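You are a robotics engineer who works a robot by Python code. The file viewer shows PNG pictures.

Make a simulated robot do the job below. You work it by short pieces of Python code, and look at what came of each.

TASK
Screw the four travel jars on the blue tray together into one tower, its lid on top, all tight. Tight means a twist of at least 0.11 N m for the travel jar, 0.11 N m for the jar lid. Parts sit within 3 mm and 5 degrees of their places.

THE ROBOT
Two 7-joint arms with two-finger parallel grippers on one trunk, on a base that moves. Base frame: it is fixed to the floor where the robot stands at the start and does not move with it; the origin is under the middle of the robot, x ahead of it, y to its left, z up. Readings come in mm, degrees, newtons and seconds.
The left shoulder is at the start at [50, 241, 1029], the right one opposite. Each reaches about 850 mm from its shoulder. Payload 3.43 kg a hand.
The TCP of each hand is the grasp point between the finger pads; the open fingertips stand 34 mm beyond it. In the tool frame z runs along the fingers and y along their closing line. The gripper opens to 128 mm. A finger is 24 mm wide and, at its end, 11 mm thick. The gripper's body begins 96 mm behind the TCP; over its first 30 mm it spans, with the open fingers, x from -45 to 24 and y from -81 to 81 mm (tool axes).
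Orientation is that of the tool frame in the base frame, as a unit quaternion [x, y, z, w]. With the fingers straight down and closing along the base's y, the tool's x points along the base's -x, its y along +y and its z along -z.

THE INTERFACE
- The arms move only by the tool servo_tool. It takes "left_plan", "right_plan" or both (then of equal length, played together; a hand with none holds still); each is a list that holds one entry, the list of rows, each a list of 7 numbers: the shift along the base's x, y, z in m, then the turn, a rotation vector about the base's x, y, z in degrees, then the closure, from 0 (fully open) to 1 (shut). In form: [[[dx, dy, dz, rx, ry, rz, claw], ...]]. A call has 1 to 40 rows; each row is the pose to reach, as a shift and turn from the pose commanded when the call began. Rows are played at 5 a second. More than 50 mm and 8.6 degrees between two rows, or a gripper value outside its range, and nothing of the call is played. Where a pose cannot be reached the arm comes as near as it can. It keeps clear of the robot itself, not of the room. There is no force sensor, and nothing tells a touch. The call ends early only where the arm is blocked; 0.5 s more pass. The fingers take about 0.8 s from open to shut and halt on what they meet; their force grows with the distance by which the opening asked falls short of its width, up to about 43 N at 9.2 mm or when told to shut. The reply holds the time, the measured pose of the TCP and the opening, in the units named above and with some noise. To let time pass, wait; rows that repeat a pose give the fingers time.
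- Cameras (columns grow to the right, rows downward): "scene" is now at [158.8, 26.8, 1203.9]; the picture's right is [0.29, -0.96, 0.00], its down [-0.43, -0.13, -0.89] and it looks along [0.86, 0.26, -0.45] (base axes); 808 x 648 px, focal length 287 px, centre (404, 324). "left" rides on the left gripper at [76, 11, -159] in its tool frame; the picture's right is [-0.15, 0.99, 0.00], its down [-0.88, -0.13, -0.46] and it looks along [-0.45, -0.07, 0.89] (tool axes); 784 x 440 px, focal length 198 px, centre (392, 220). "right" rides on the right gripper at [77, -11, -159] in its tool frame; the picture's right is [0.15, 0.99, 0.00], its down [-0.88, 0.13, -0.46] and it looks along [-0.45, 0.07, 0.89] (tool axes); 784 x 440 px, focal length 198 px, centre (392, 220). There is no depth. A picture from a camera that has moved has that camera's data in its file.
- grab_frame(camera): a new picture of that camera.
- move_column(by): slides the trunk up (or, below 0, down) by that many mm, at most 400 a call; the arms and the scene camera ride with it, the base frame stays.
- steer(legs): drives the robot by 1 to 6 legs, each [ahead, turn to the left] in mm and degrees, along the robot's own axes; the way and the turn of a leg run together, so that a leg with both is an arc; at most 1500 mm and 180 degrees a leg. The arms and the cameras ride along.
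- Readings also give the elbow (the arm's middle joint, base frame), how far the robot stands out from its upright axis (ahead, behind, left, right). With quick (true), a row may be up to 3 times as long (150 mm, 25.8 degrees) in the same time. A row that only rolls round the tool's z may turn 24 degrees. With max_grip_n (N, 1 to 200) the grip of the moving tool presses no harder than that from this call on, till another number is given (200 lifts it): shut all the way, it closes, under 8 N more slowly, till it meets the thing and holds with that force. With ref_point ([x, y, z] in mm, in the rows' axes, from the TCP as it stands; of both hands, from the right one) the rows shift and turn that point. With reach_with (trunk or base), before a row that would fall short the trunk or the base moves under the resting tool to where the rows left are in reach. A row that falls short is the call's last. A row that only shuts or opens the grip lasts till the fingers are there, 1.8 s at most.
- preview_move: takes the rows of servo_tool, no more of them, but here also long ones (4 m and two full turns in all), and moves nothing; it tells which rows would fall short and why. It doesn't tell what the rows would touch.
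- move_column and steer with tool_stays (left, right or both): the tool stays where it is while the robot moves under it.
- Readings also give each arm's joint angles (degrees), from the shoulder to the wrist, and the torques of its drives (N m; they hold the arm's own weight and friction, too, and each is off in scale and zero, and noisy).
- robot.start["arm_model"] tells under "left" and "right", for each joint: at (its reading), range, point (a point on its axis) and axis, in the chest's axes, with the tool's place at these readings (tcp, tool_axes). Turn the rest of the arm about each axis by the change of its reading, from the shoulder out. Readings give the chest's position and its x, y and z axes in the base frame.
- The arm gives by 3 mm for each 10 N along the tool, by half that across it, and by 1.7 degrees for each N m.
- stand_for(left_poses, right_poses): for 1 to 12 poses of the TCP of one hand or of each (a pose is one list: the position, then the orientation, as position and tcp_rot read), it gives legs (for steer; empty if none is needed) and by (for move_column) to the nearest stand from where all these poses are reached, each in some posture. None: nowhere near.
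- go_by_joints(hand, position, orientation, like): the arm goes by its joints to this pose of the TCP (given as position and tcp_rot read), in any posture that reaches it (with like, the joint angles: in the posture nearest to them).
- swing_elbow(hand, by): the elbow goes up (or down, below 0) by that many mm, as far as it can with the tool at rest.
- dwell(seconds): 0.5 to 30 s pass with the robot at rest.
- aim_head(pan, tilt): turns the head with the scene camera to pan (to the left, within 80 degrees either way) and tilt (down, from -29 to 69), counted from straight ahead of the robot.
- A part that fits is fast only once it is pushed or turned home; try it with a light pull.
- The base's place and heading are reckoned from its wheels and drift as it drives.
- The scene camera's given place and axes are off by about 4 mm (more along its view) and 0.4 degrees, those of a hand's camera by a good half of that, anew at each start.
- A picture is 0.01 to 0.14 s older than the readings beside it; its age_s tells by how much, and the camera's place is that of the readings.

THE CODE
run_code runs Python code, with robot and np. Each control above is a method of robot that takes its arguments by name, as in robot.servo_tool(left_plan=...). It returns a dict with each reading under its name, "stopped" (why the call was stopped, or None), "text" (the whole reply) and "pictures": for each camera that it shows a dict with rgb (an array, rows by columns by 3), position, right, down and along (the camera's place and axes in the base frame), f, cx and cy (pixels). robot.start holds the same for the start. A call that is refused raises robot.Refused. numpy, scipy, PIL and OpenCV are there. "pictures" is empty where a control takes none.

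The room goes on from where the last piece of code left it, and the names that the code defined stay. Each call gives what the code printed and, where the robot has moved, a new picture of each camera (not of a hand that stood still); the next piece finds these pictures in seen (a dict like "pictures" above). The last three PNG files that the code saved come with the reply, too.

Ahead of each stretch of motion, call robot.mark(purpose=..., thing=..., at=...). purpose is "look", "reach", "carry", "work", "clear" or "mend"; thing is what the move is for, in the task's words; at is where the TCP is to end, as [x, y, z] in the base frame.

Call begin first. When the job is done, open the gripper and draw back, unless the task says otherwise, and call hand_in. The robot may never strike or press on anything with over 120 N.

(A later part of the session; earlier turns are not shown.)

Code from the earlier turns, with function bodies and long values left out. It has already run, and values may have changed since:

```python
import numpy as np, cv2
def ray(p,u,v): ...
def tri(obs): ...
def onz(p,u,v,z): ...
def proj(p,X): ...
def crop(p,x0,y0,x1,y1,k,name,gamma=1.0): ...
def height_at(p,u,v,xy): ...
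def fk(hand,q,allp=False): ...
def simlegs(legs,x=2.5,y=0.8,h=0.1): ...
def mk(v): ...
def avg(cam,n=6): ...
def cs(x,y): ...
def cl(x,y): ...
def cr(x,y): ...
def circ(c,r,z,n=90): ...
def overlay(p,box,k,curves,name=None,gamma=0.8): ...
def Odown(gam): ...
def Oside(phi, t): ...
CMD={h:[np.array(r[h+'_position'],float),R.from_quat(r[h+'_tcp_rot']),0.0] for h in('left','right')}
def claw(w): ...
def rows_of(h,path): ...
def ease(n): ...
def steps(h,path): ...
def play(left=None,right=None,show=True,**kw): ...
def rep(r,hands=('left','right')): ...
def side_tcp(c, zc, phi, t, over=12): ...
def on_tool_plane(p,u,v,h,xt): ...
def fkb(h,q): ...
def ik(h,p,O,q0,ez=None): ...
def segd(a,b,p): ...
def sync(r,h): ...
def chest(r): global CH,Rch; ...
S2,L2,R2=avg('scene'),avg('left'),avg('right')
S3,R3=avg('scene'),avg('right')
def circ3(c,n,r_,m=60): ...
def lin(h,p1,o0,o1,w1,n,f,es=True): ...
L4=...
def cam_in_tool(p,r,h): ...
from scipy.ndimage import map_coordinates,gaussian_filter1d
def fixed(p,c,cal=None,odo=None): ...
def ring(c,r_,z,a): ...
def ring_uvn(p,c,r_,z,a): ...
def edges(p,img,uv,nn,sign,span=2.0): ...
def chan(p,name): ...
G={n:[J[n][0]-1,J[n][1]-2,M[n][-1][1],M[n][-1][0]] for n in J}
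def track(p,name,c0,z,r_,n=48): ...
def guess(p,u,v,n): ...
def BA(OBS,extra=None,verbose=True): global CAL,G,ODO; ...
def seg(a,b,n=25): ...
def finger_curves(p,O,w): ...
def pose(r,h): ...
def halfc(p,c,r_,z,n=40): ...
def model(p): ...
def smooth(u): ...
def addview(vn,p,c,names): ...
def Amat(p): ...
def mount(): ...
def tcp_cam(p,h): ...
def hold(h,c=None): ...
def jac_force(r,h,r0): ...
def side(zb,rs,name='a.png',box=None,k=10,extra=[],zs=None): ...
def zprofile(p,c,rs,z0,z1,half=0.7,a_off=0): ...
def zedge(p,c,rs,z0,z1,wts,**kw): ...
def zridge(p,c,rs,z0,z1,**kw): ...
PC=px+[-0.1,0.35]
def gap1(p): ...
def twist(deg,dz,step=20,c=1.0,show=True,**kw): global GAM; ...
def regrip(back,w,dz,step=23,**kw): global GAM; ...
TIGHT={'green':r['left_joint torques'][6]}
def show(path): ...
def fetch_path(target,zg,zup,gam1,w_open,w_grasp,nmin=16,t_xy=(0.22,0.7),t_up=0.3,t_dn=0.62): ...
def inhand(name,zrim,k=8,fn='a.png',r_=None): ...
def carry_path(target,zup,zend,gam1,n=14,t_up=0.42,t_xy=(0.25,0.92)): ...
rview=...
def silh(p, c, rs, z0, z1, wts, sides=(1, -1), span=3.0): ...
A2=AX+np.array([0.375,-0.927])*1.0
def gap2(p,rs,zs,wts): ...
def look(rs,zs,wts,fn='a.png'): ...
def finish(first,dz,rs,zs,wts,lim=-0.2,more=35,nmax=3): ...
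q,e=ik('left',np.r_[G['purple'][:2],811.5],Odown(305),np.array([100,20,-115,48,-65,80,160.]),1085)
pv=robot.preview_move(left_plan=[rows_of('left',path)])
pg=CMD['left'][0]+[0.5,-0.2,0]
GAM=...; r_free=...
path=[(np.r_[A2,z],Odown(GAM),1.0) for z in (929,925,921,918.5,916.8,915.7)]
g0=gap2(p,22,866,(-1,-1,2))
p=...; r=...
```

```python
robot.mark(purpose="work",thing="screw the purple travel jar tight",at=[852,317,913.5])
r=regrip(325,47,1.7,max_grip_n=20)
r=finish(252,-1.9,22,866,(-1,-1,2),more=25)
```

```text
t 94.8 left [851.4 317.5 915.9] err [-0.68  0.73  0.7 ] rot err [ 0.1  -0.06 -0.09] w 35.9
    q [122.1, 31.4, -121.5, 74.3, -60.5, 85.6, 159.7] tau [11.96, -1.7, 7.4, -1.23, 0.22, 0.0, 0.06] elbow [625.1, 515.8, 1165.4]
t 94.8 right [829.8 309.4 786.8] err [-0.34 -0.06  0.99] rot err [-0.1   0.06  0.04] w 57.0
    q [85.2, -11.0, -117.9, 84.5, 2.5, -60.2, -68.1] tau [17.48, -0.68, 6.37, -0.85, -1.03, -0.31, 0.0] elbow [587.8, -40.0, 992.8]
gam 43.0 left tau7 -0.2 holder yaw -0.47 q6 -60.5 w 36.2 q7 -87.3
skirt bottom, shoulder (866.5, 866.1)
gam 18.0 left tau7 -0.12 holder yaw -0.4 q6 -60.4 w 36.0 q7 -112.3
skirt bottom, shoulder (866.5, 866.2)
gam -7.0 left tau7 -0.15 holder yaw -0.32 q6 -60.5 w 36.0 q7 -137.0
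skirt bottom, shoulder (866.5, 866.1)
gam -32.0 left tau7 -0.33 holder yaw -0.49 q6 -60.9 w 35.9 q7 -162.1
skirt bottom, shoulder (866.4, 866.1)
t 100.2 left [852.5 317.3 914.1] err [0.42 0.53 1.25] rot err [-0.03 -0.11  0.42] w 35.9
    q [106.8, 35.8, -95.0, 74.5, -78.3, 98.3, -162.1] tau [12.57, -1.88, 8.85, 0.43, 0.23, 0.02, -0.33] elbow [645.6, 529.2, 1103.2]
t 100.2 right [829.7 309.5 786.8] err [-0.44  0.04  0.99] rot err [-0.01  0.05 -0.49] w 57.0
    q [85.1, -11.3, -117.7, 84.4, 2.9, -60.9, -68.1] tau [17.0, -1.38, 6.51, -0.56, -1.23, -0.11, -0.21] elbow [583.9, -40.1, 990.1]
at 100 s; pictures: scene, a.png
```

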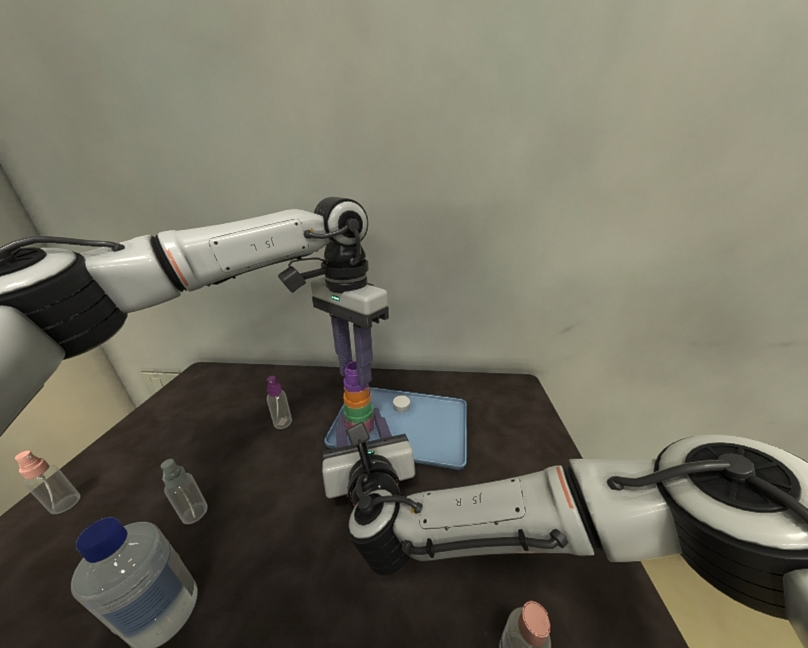

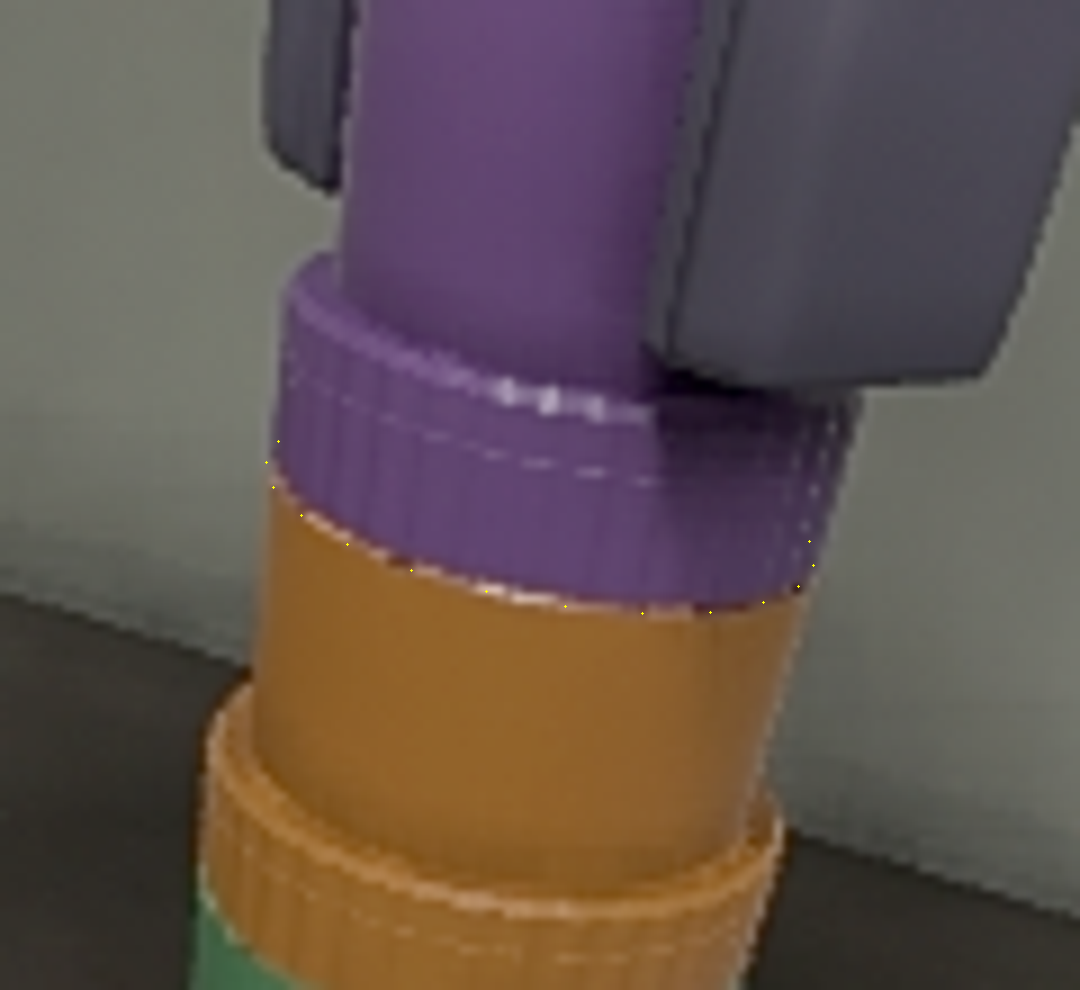

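```python
TIGHT['purple']=r['left_joint torques'][6];chest(r)
for nm,pp in (('L4',fixed(L4,'left')),('L2',fixed(L2,'left')),('R3',fixed(R3,'right'))):
    im=pp['rgb'].astype(float).mean(2)
    for y in (215,241,265):
        xs=np.arange(935,975,0.25);uv=proj(pp,np.stack([xs,np.full_like(xs,y),np.full_like(xs,769.5)],1))
        pr=map_coordinates(im,[uv[:,1]-.5,uv[:,0]-.5],order=3)
        print(nm,y,'outer edge',xs[np.argmin(np.gradient(pr))],pr[::8].round().astype(int).tolist())
lx=np.array(G['lid'][:2])
def foot(gam,w,z): 
    O=Odown(gam);return [np.r_[lx,z]+O.apply(seg(a,b,10))*[1,1,0] for sg in(1,-1) for a,b in (((12,sg*w/2,0),(-12,sg*w/2,0)),((12,sg*(w/2+11),0),(-12,sg*(w/2+11),0)))]
overlay(fixed(L4,'left'),(370,85,470,175),10,foot(295,47,769)+foot(215,47,769),'a.png',0.7)
q,e=ik('left',np.r_[lx,800.2],Odown(295),np.array([100,14,-115,48,-65,80,160.]),1085);print(q.round(),e)
```

```text
L4 215 outer edge 951.0 [112, 111, 111, 108, 103, 91, 79, 98, 48, 8, 15, 19, 20, 21, 22, 24, 23, 24, 24, 24]
L4 241 outer edge 953.25 [50, 56, 63, 71, 72, 70, 63, 65, 84, 50, 4, 12, 15, 16, 18, 19, 20, 20, 20, 21]
L4 265 outer edge 955.75 [58, 56, 57, 58, 63, 61, 56, 47, 45, 77, 58, 4, 10, 12, 13, 14, 16, 18, 19, 18]
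L2 215 outer edge 951.25 [123, 124, 122, 121, 120, 106, 105, 116, 76, 22, 19, 23, 25, 26, 27, 28, 30, 29, 29, 30]
L2 241 outer edge 953.5 [74, 91, 108, 111, 111, 111, 103, 97, 101, 70, 22, 17, 22, 26, 26, 26, 27, 27, 27, 28]
L2 265 outer edge 955.5 [123, 124, 124, 126, 125, 123, 121, 113, 107, 113, 75, 22, 18, 25, 26, 25, 26, 27, 27, 27]
R3 215 outer edge 948.75 [115, 99, 74, 73, 76, 94, 102, 59, 19, 16, 20, 22, 23, 23, 23, 22, 22, 21, 21, 22]
R3 241 outer edge 936.75 [140, 99, 69, 71, 72, 73, 85, 84, 45, 17, 17, 18, 19, 21, 21, 20, 19, 19, 20, 20]
R3 265 outer edge 953.0 [84, 82, 87, 83, 68, 56, 61, 81, 90, 54, 18, 15, 19, 21, 21, 20, 20, 19, 19, 19]
[ 103.   14. -120.   48.  -62.   79.  154.] 9.046132165575031e-05
at 100 s; pictures: a.png
```

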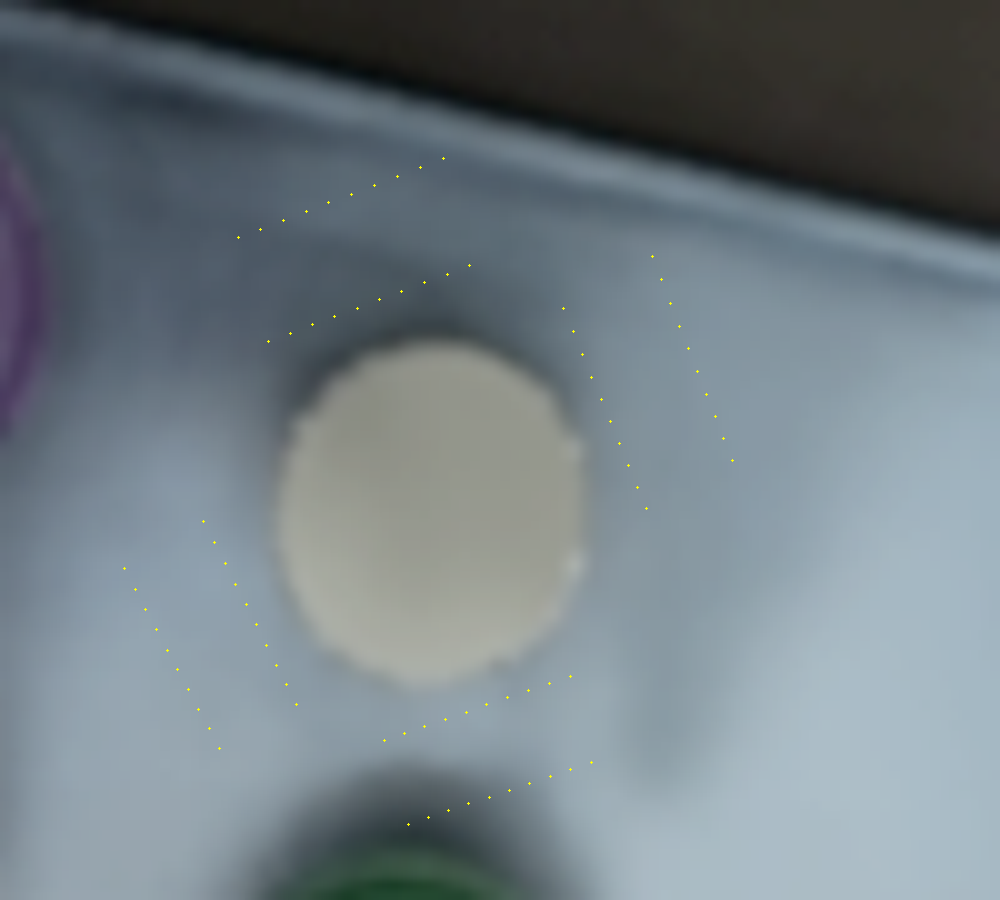

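```python
path=fetch_path(G['lid'],800.4,961,175,47,51,t_xy=(0.23,0.55),t_up=0.28,t_dn=0.48);show(path);print(len(path),steps('left',path))
pv=robot.preview_move(left_plan=[rows_of('left',path)]);print(pv['text'])
if 'every row' in pv['text']:
    robot.mark(purpose="reach",thing="jar lid",at=[912.9,241.3,800.4])
    r=play(path);GAM=175.0
    inhand('lid',776.9)
    p=rview();overlay(p,(420,150,520,240),10,[halfc(p,lx,18.3,764.2,20),circ(lx,18,776.9,30)],'b.png',0.7)
```

```text
[852. 317. 913.] 328 47 | [852. 317. 916.] 336 47 | [852. 317. 922.] 345 47 | [852. 317. 932.] 353 47 | [852. 317. 942.] 1 47 | [852. 317. 951.] 9 47 | [852. 317. 958.] 18 47 | [856. 312. 961.] 26 47 | [864. 302. 961.] 34 47 | [874. 290. 961.] 43 47 | [885. 275. 961.] 51 48 | [896. 262. 961.] 59 49 | [905. 251. 961.] 67 50 | [911. 243. 958.] 76 50 | [913. 241. 951.] 84 51 | [913. 241. 939.] 92 51 | [913. 241. 925.] 100 51 | [913. 241. 908.] 109 51 | [913. 241. 890.] 117 51 | [913. 241. 871.] 125 51 | [913. 241. 853.] 134 51 | [913. 241. 837.] 142 51 | [913. 241. 822.] 150 51 | [913. 241. 811.] 158 51 | [913. 241. 803.] 167 51 | [913. 241. 800.] 175 51 | 
26 (np.float64(18.5), np.float64(8.3))
every row is in reach
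t 106.2 left [913.6 242.  798.8] err [ 0.66  0.74 -1.6 ] rot err [0.12 0.11 0.41] w 50.8
    q [97.3, 15.5, -107.4, 47.6, -74.3, 83.5, 36.1] tau [14.22, -0.34, 6.34, 0.04, 0.15, -0.05, -0.03] elbow [673.8, 422.8, 1062.6]
t 106.2 right [829.9 309.5 786.8] err [-0.24  0.04  0.99] rot err [-0.14  0.12 -0.14] w 57.0
    q [84.8, -11.1, -118.1, 84.1, 2.1, -60.1, -67.8] tau [17.03, -0.81, 6.43, -0.88, -1.21, -0.29, 0.02] elbow [587.9, -37.6, 995.2]
lid offset in tool x,y [-1.01 -0.58] in base [-0.96  0.66] r 18.04 frac 1.0
at 106 s; pictures: scene, left, a.png, b.png
```

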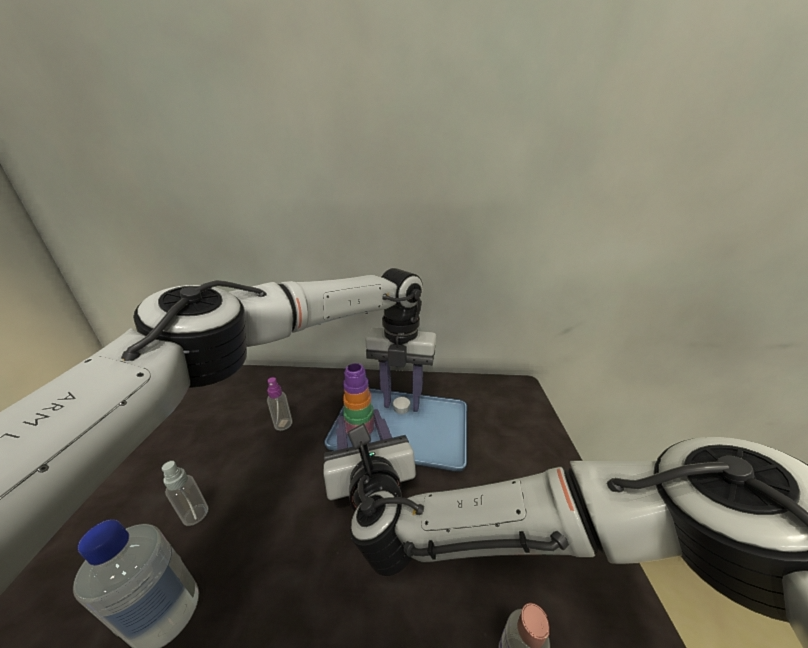

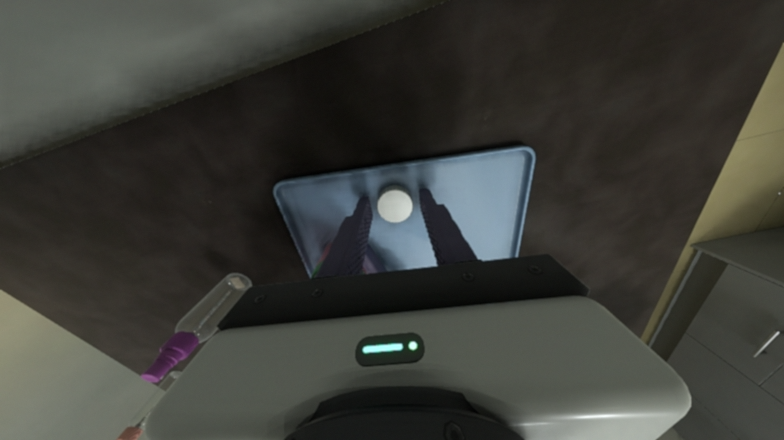

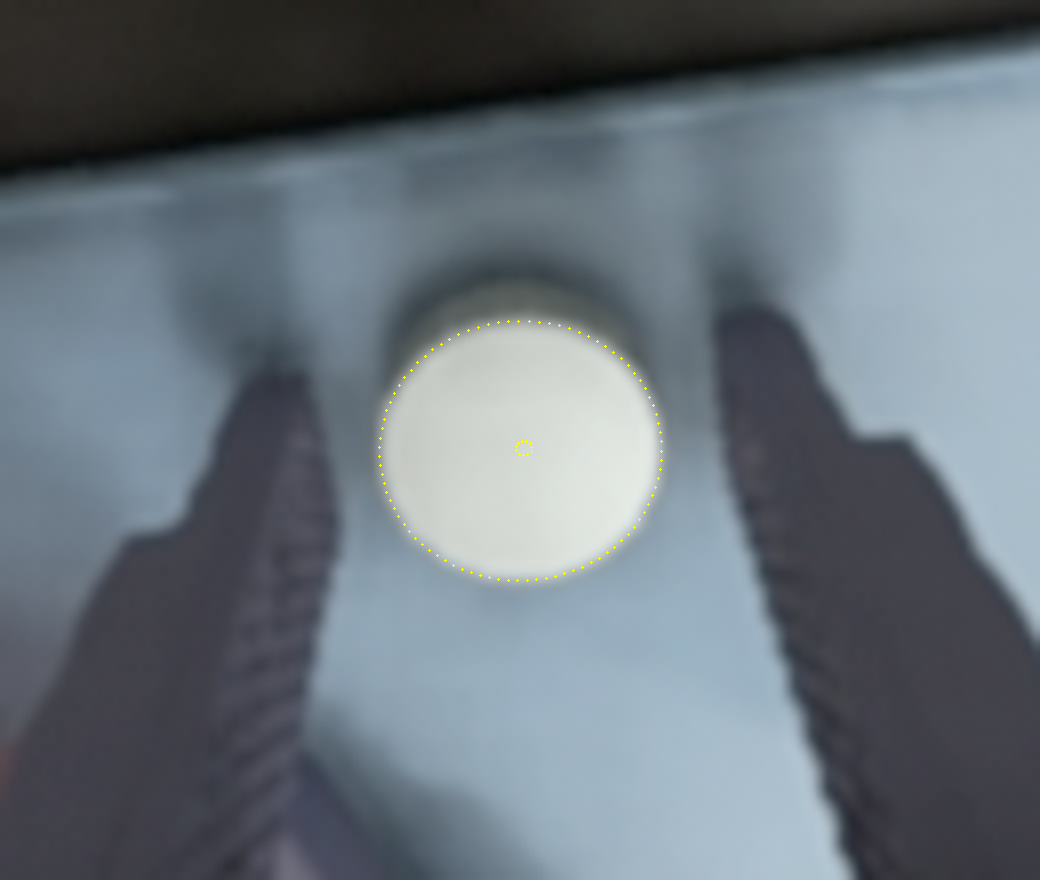

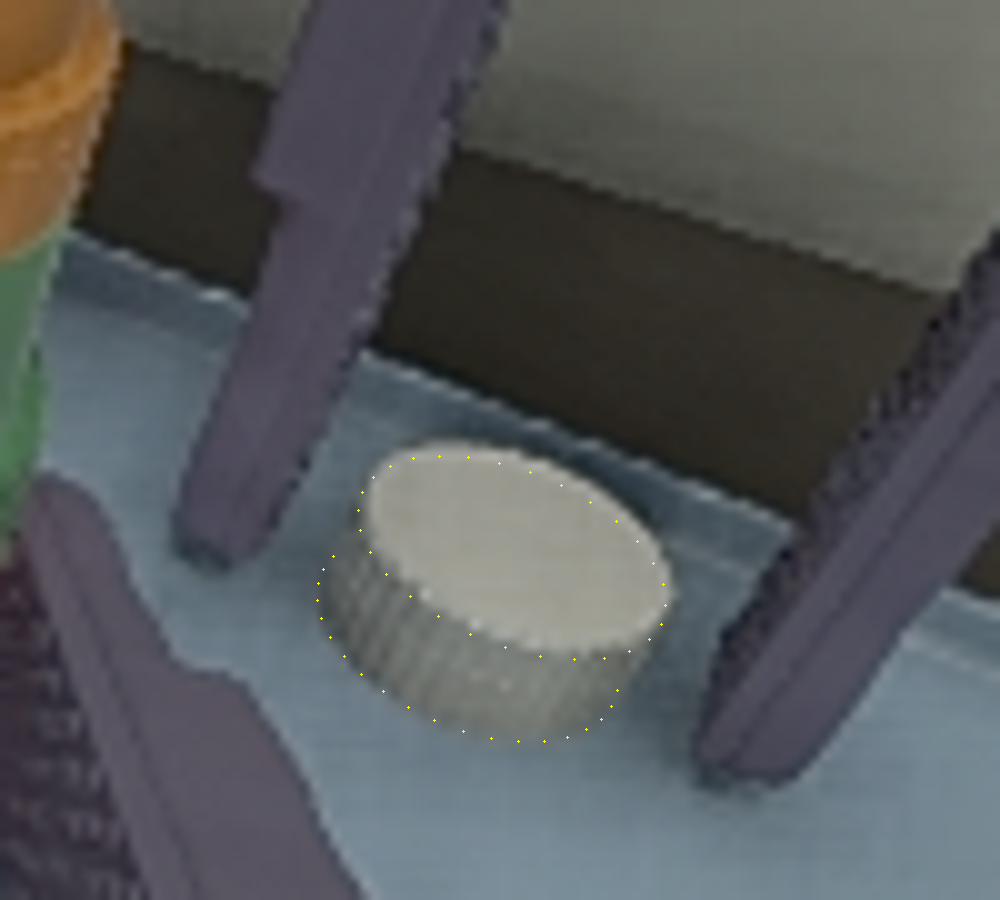

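```python
pg=CMD['left'][0]+[-0.6,0.5,1.0]
robot.mark(purpose="reach",thing="jar lid",at=pg.tolist())
r=play([(pg,Odown(GAM),claw(45)),(pg,Odown(GAM),1.0)],max_grip_n=16)
off=inhand('lid',777.6)
if 33<r['left_grip_width']<39:
    p0=CMD['left'][0].copy();n=17;path=[]
    for i in range(n):
        uu=(i+1)/n;k=smooth((uu-0.42)/0.5)
        z=p0[2]+(964-p0[2])*smooth(uu/0.56)-7*smooth((uu-0.72)/0.28)
        path.append((np.r_[p0[:2]+(A2-p0[:2])*k,z],Odown(175+125*max(0,i-1)/(n-2)),1.0))
    show(path);print(steps('left',path))
    robot.mark(purpose="carry",thing="jar lid onto the purple travel jar",at=[852,317,957])
    r=play(path);GAM=300.0;r_free=r
    p=rview();zb=957-37
    overlay(p,(375,0,475,115),9,[halfc(p,PC,18.3,901,20),halfc(p,PC,18.3,zb,20)],'b.png',0.7)
    print('right,left edge: purple body',silh(p,PC,18.3,885,898,(0.5,-1,0.5)))
    print('purple shoulder',zridge(p,PC,18.3,896,905))
    off=inhand('lid',957-23.8)
```

```text
t 108.3 left [911.8 241.7 801.2] err [-0.54 -0.06 -0.2 ] rot err [-0.   -0.11  0.07] w 36.3
    q [97.6, 15.9, -107.3, 48.4, -74.3, 83.6, 36.1] tau [14.46, 0.03, 6.47, -0.07, 0.1, -0.09, 0.04] elbow [675.2, 426.2, 1066.8]
t 108.3 right [829.9 309.5 786.8] err [-0.24  0.04  0.99] rot err [-0.2   0.11 -0.05] w 57.0
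    q [84.8, -11.1, -118.2, 84.1, 2.1, -60.0, -67.8] tau [16.97, -0.82, 6.43, -0.71, -1.15, -0.3, 0.0] elbow [587.9, -37.6, 995.2]
lid offset in tool x,y [ 1.03 -0.29] in base [1.05 0.2 ] r 17.94 frac 1.0
[912. 242. 806.] 175 0 | [912. 242. 820.] 175 0 | [912. 242. 840.] 183 0 | [912. 242. 863.] 192 0 | [912. 242. 889.] 200 0 | [912. 242. 914.] 208 0 | [912. 242. 936.] 217 0 | [911. 244. 953.] 225 0 | [905. 251. 963.] 233 0 | [896. 262. 964.] 242 0 | [886. 274. 964.] 250 0 | [876. 287. 964.] 258 0 | [866. 300. 964.] 267 0 | [858. 309. 962.] 275 0 | [853. 316. 960.] 283 0 | [852. 317. 958.] 292 0 | [852. 317. 957.] 300 0 | 
(np.float64(25.4), np.float64(8.3))
t 112.4 left [853.  318.5 957.2] err [0.92 1.73 0.2 ] rot err [-0.2   0.11 -0.16] w 36.3
    q [122.7, 31.0, -116.3, 70.1, -61.2, 92.3, 163.7] tau [12.49, -1.34, 7.54, -0.71, 0.11, -0.11, 0.04] elbow [624.6, 512.9, 1168.6]
t 112.4 right [829.9 309.4 786.8] err [-0.24 -0.06  0.99] rot err [-0.2   0.11 -0.05] w 57.0
    q [84.9, -11.1, -118.0, 84.3, 2.3, -60.1, -67.9] tau [16.95, -0.82, 6.44, -0.74, -1.14, -0.31, 0.01] elbow [584.3, -38.3, 991.7]
right,left edge: purple body [0.35, -0.35]
purple shoulder 900.3
lid offset in tool x,y [ 2.87 -0.31] in base [-1.7   2.33] r 16.89 frac 0.7083333333333334
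at 112 s; pictures: scene, left, b.png, a.png
```

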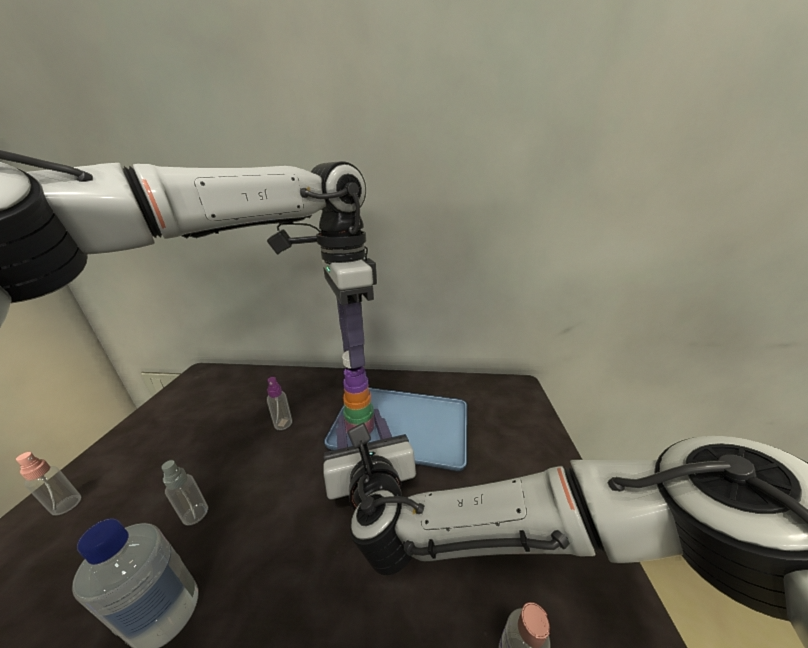

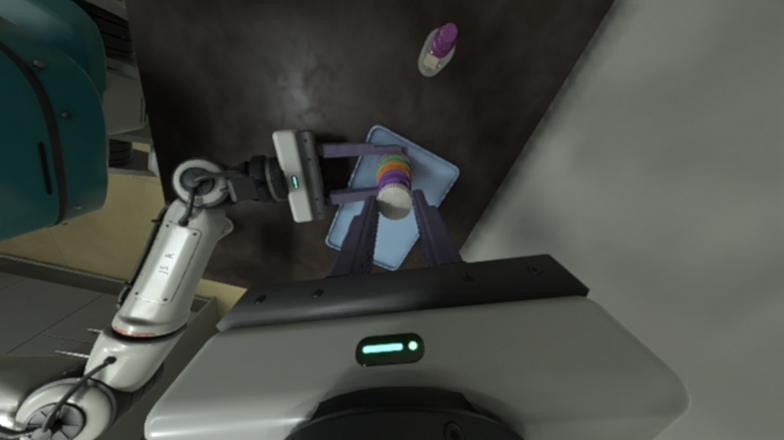

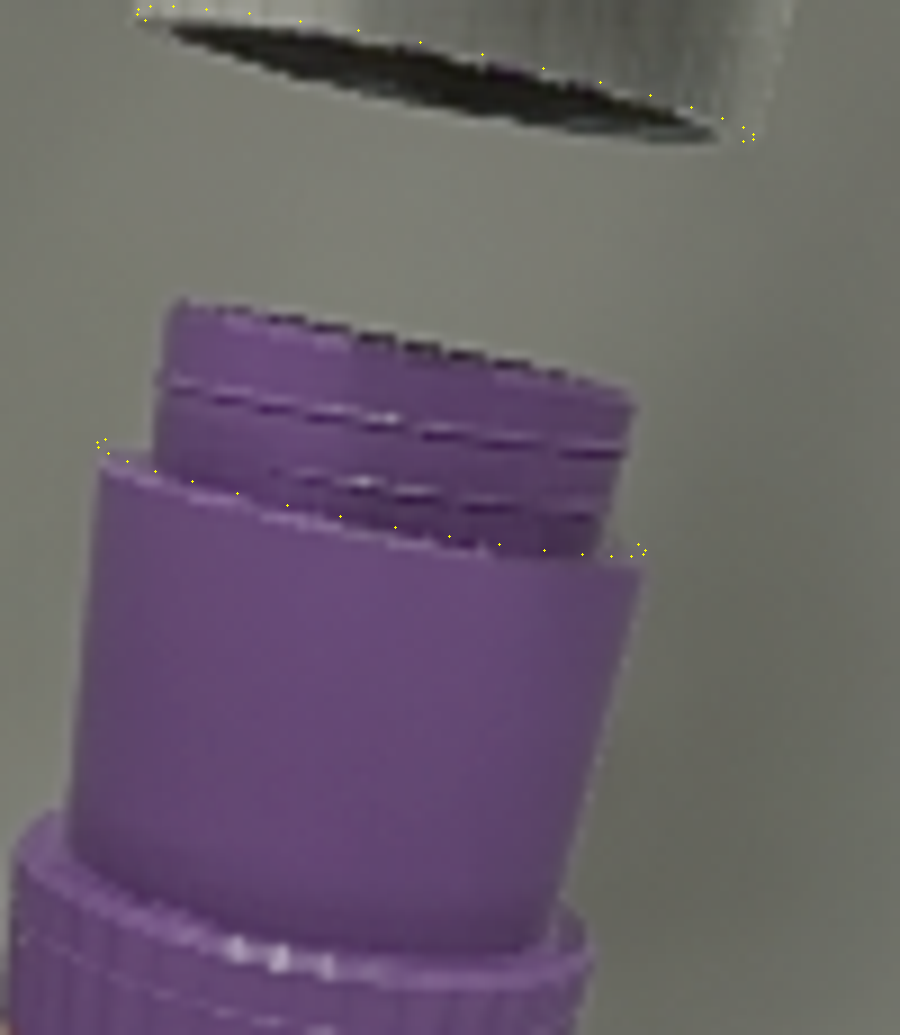

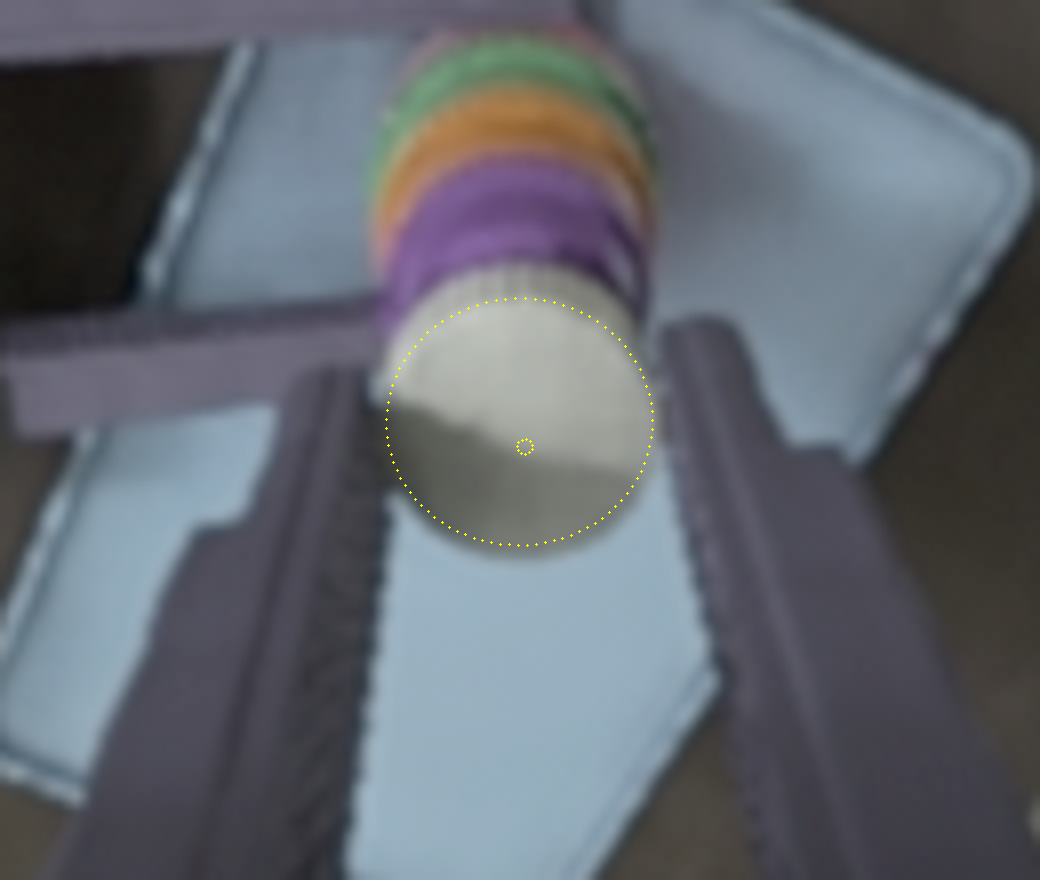

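```python
Lp=avg('left');pl=fixed(Lp,'left');tc,Oc=tcp_cam(Lp,'left')
for ox in (0,1,2,3):
    c=tc+Oc.apply([ox,-0.3,0]);a=np.arctan2(*Oc.apply([-1,0,0])[[1,0]])
    print(ox,'far top edge v',proj(pl,ring(c,18.1,tc[2]-23.8,np.array([a])))[0],'near bottom edge v',proj(pl,ring(c,18.3,tc[2]-37.3,np.array([a+np.pi])))[0])
im=Lp['rgb'].astype(float)
col=im[:,393:397].mean(1)
g=np.gradient(col[:,2]-col[:,0]);print([(v+.5,round(g[v],1)) for v in range(216,224)])
g=np.gradient(col[:,1]);print([(v+.5,round(g[v],1)) for v in range(179,187)])
c=tc+Oc.apply([1.5,-0.3,0]);dz=tc[2]-957
overlay(pl,(355,145,435,230),12,[circ(c,18.1,tc[2]-23.8,40),halfc(pl,c,18.3,tc[2]-37.3,24),halfc(pl,c,21.8,866.4+dz,24),halfc(pl,c,25.4,832+dz,24)],'a.png',0.7)
```

```text
0 far top edge v [397.69 221.33] near bottom edge v [392.68 184.72]
1 far top edge v [397.56 220.51] near bottom edge v [392.54 183.8 ]
2 far top edge v [397.43 219.68] near bottom edge v [392.4  182.87]
3 far top edge v [397.3  218.85] near bottom edge v [392.25 181.94]
[(216.5, np.float64(1.0)), (217.5, np.float64(4.0)), (218.5, np.float64(9.6)), (219.5, np.float64(13.4)), (220.5, np.float64(12.0)), (221.5, np.float64(7.0)), (222.5, np.float64(2.1)), (223.5, np.float64(0.1))]
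[(179.5, np.float64(1.1)), (180.5, np.float64(-3.9)), (181.5, np.float64(2.4)), (182.5, np.float64(18.9)), (183.5, np.float64(22.4)), (184.5, np.float64(11.9)), (185.5, np.float64(6.6)), (186.5, np.float64(13.8))]
at 112 s; pictures: a.png
```

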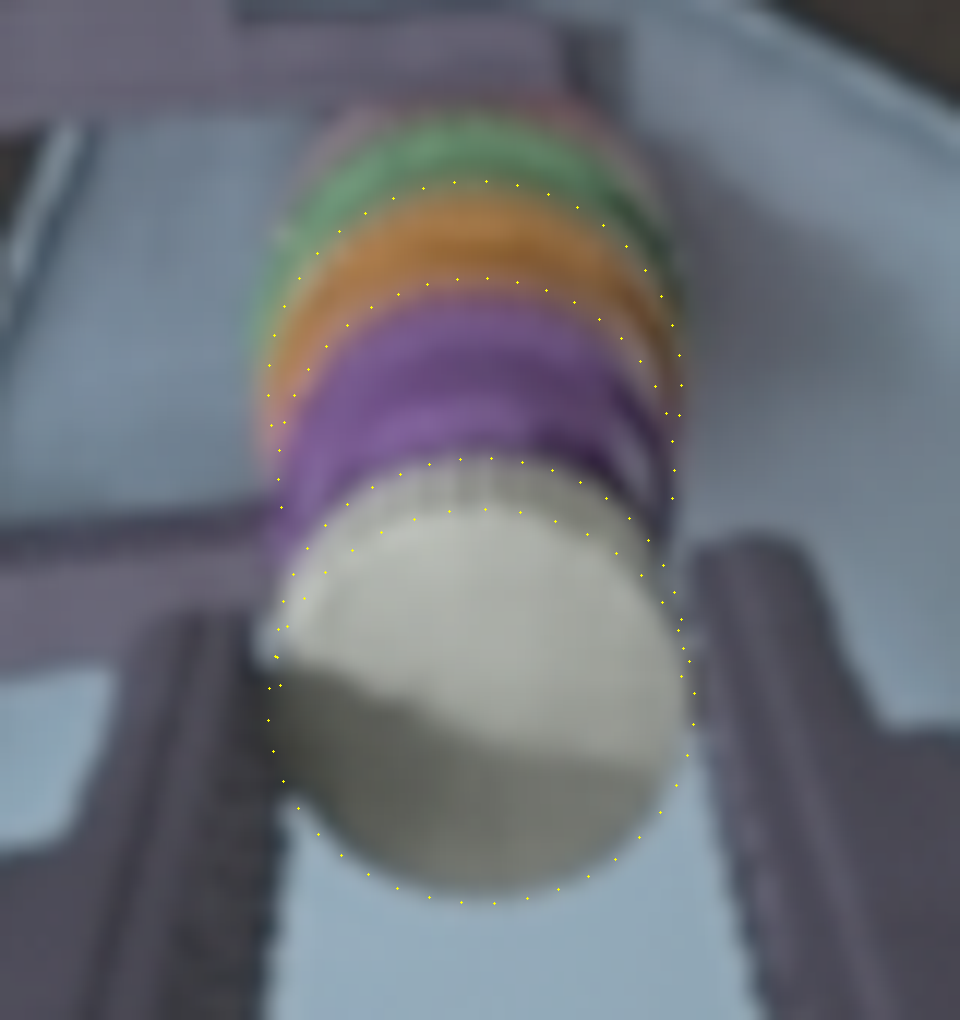

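```python
A3=A2+[0.3,-0.5];ECC=np.array([1.2,0,0]);LAX=A3+Odown(GAM).apply(ECC)[:2];print(LAX)
path=[(np.r_[A3,z],Odown(GAM),1.0) for z in (954,950,946,943.3,941.5,940.4)]
robot.mark(purpose="carry",thing="jar lid onto the purple travel jar",at=[852.4,316.3,940.4])
r=play(path);print('force',jac_force(r,'left',r_free))
p=look(18.3,900.3,(0,1,0));
```

```text
[851.77 317.31]
t 113.8 left [851.7 315.5 942.3] err [-0.67 -0.77  1.9 ] rot err [-0.31 -0.08 -0.  ] w 36.3
    q [121.7, 31.7, -116.6, 72.1, -62.1, 90.4, 164.6] tau [11.11, -1.6, 6.52, -0.25, 0.41, -0.16, 0.11] elbow [625.9, 514.6, 1163.9]
t 113.8 right [829.8 309.4 786.7] err [-0.34 -0.06  0.89] rot err [-0.05 -0.19  0.03] w 57.0
    q [84.8, -11.1, -118.1, 84.2, 2.0, -60.1, -67.8] tau [17.12, -1.44, 6.67, -1.11, -1.49, -0.41, 0.05] elbow [584.3, -38.3, 991.7]
force [-0.62 -0.87 -3.25]
skirt bottom, shoulder (905.0, 900.1)
at 114 s; pictures: scene, left, a.png
```

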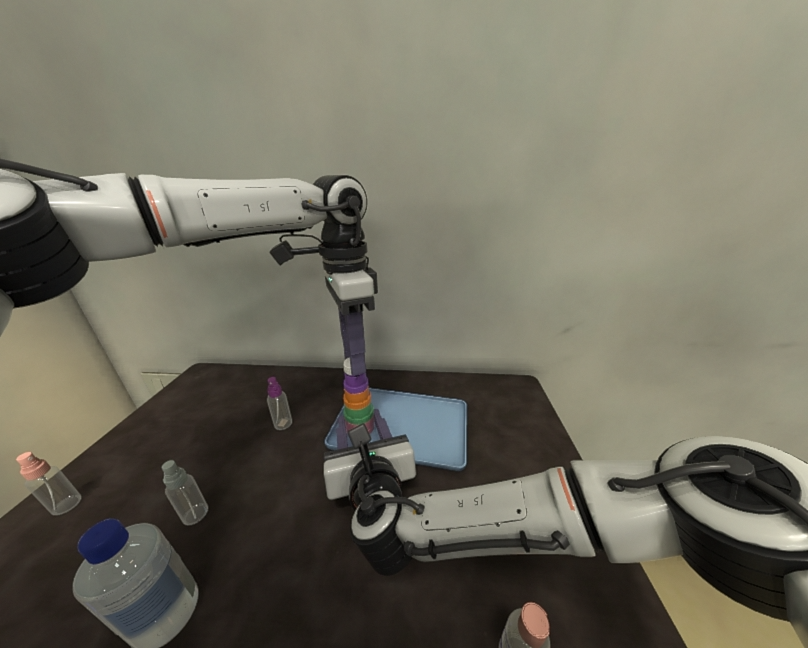

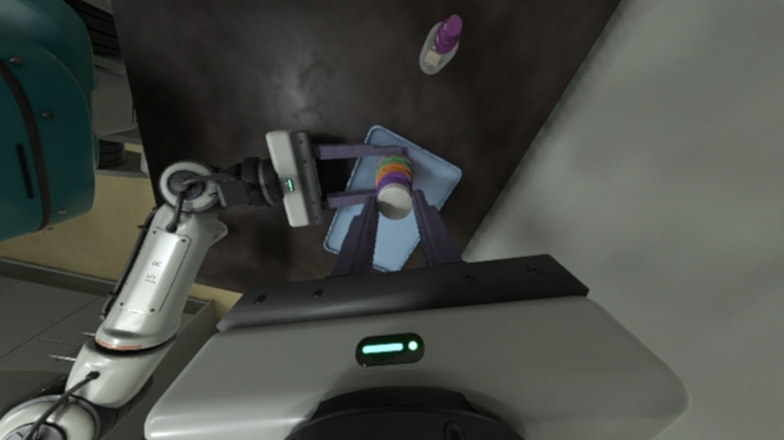

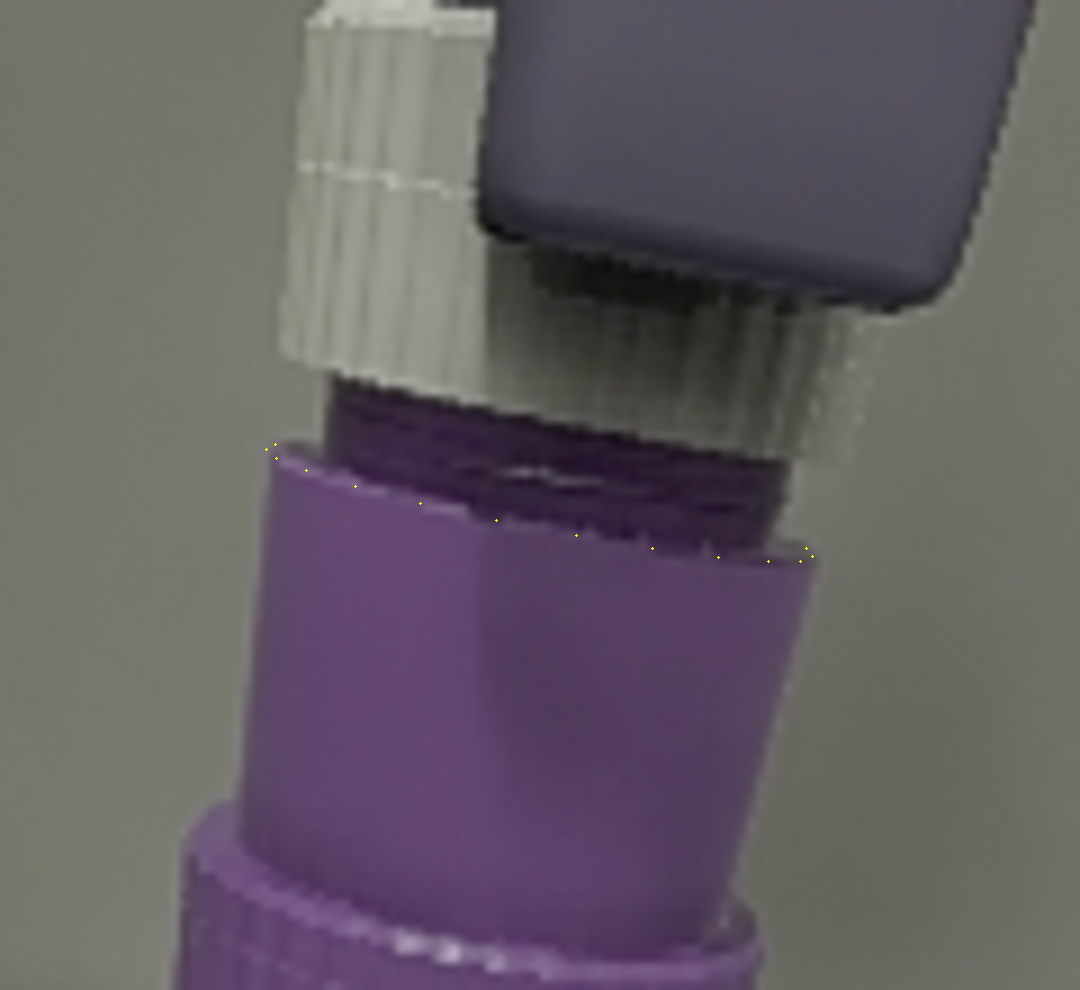

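```python
n=16;z0=CMD['left'][0][2];path=[]
for i in range(n):
    O=Odown(GAM-330*(i+1)/n);path.append((np.r_[LAX-O.apply(ECC)[:2],z0-2.2*(i+1)/n],O,1.0))
robot.mark(purpose="work",thing="screw the jar lid onto the purple travel jar",at=path[-1][0].tolist())
r=play(path);GAM-=330;print('force',jac_force(r,'left',r_free))
p=look(18.3,900.3,(0,1,0));
```

```text
t 118.1 left [852.8 317.9 939.8] err [-0.01  1.19  1.6 ] rot err [-0.17 -0.19 -0.13] w 36.2
    q [107.2, 34.8, -91.5, 72.1, -78.9, 102.0, -161.3] tau [11.02, -0.95, 7.49, 0.64, 0.09, -0.25, 0.0] elbow [644.9, 525.8, 1107.6]
t 118.1 right [829.9 309.3 786.7] err [-0.24 -0.16  0.89] rot err [-0.2   0.11 -0.05] w 56.8
    q [84.9, -11.1, -118.0, 84.2, 2.3, -60.1, -68.0] tau [17.82, -1.15, 6.96, -0.28, -1.48, -0.24, -0.03] elbow [584.3, -38.3, 991.7]
force [ 0.11 -0.67 -2.43]
skirt bottom, shoulder (902.2, 900.2)
at 118 s; pictures: scene, left, a.png
```

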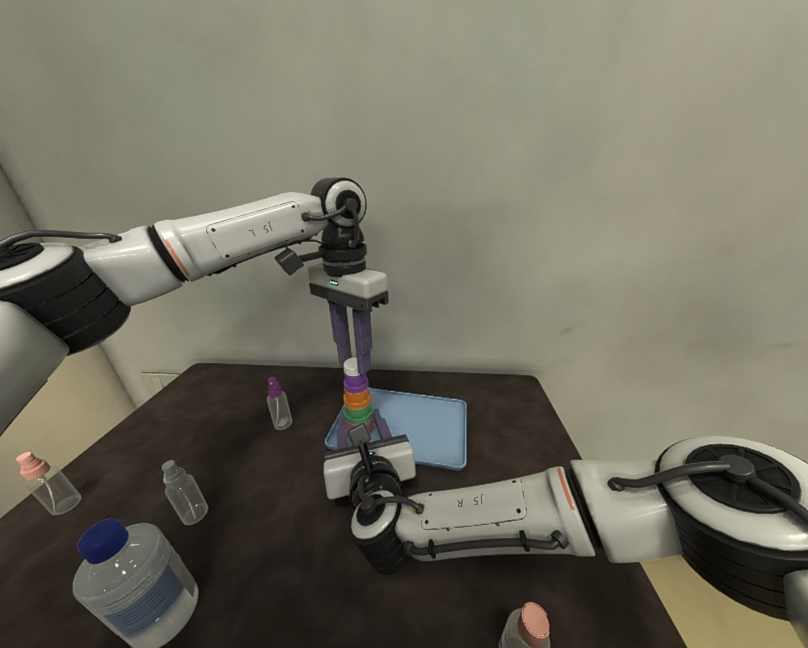

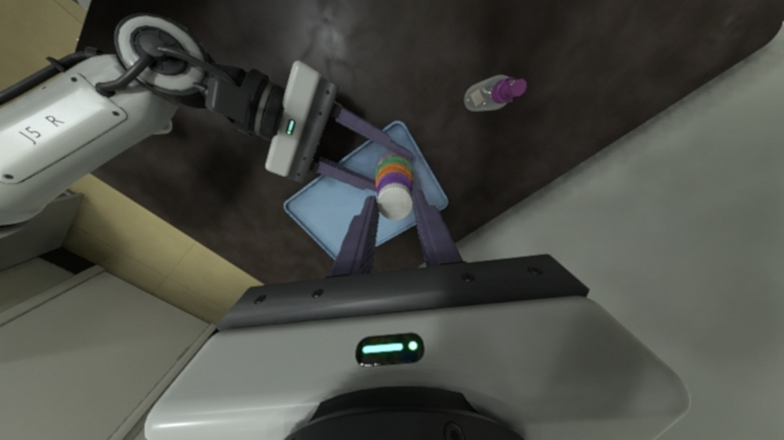

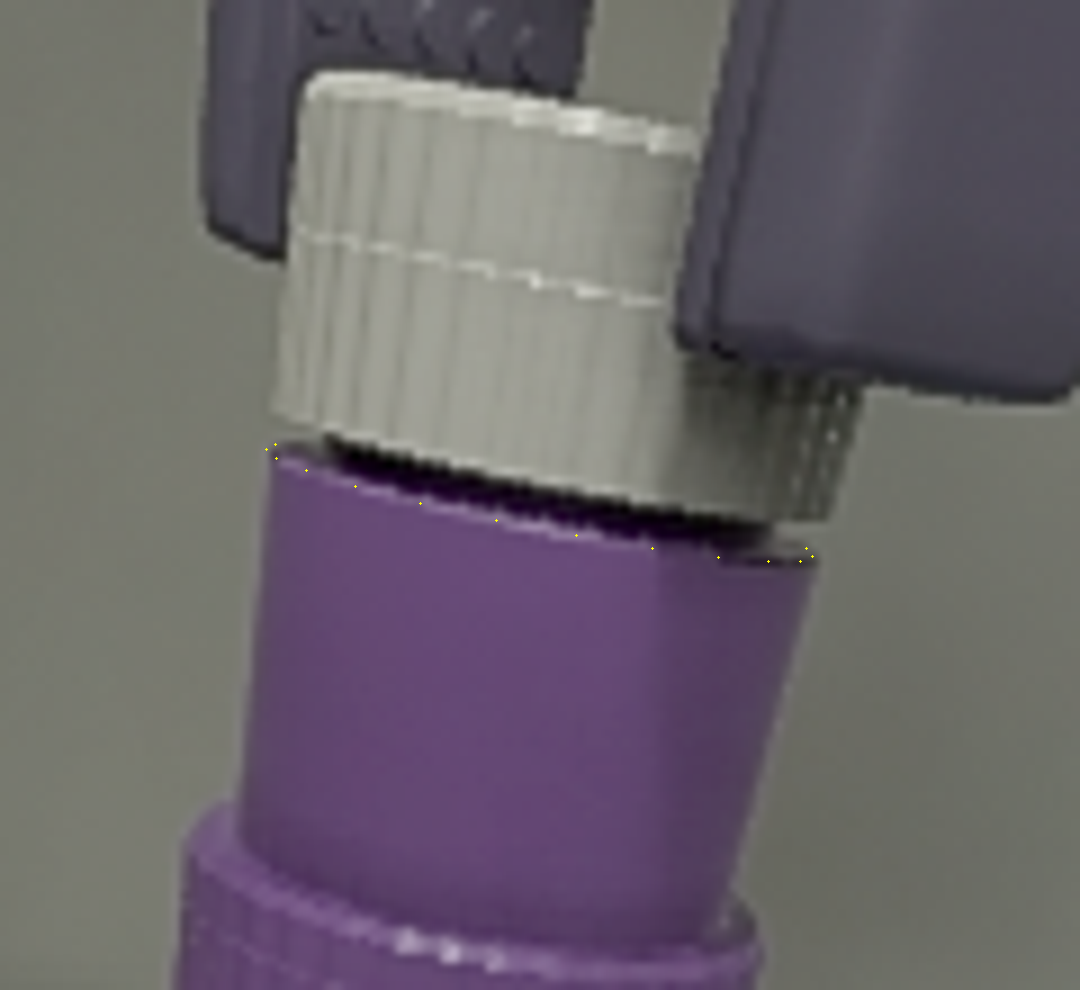

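```python
p0=CMD['left'][0].copy();p1=np.r_[LAX+[0.15,-0.2],p0[2]+0.3];n=14;back=315
path=[(p0,Odown(GAM),claw(47))]+[(p0+(p1-p0)*min(1,(i+1)/5),Odown(GAM+back*(i+1)/n),claw(47)) for i in range(n)]
path.append((p1,path[-1][1],1.0))
robot.mark(purpose="work",thing="screw the jar lid tight",at=p1.tolist())
r=play(path,max_grip_n=25);GAM+=back
r=finish(252,-1.9,18.3,900.3,(0,1,0),lim=-0.17,more=25,nmax=2)
```

```text
t 122.9 left [851.9 318.2 938.8] err [-0.02  1.09  0.3 ] rot err [-0.07 -0.09 -0.05] w 36.0
    q [120.5, 32.3, -114.9, 72.5, -63.6, 90.9, 150.4] tau [12.27, -1.7, 7.59, -0.8, 0.16, -0.04, -0.02] elbow [625.5, 516.6, 1161.0]
t 122.9 right [829.9 309.5 786.8] err [-0.24  0.04  0.99] rot err [-0.2   0.11 -0.05] w 56.8
    q [85.0, -11.1, -118.0, 84.4, 2.4, -60.1, -68.0] tau [17.45, -0.73, 6.46, -0.57, -1.17, -0.26, 0.0] elbow [584.3, -38.3, 991.7]
gam 33.0 left tau7 -0.28 holder yaw -0.57 q6 -60.7 w 36.5 q7 -97.5
skirt bottom, shoulder (900.5, 901.0)
t 126.0 left [850.9 317.8 936.3] err [-1.02  0.69 -0.3 ] rot err [-0.03  0.11  0.5 ] w 36.5
    q [108.1, 34.9, -93.3, 72.6, -77.8, 101.1, -97.5] tau [12.48, -1.92, 8.74, 0.4, 0.29, -0.32, -0.28] elbow [644.2, 527.5, 1110.2]
t 126.0 right [829.9 309.5 786.9] err [-0.24  0.04  1.09] rot err [-0.16  0.35 -0.57] w 56.8
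    q [84.9, -11.4, -117.8, 84.1, 2.8, -60.7, -68.1] tau [16.95, -1.24, 6.4, 0.54, -1.27, 0.11, -0.15] elbow [582.9, -39.3, 993.5]
at 126 s; pictures: scene, left, a.png
```

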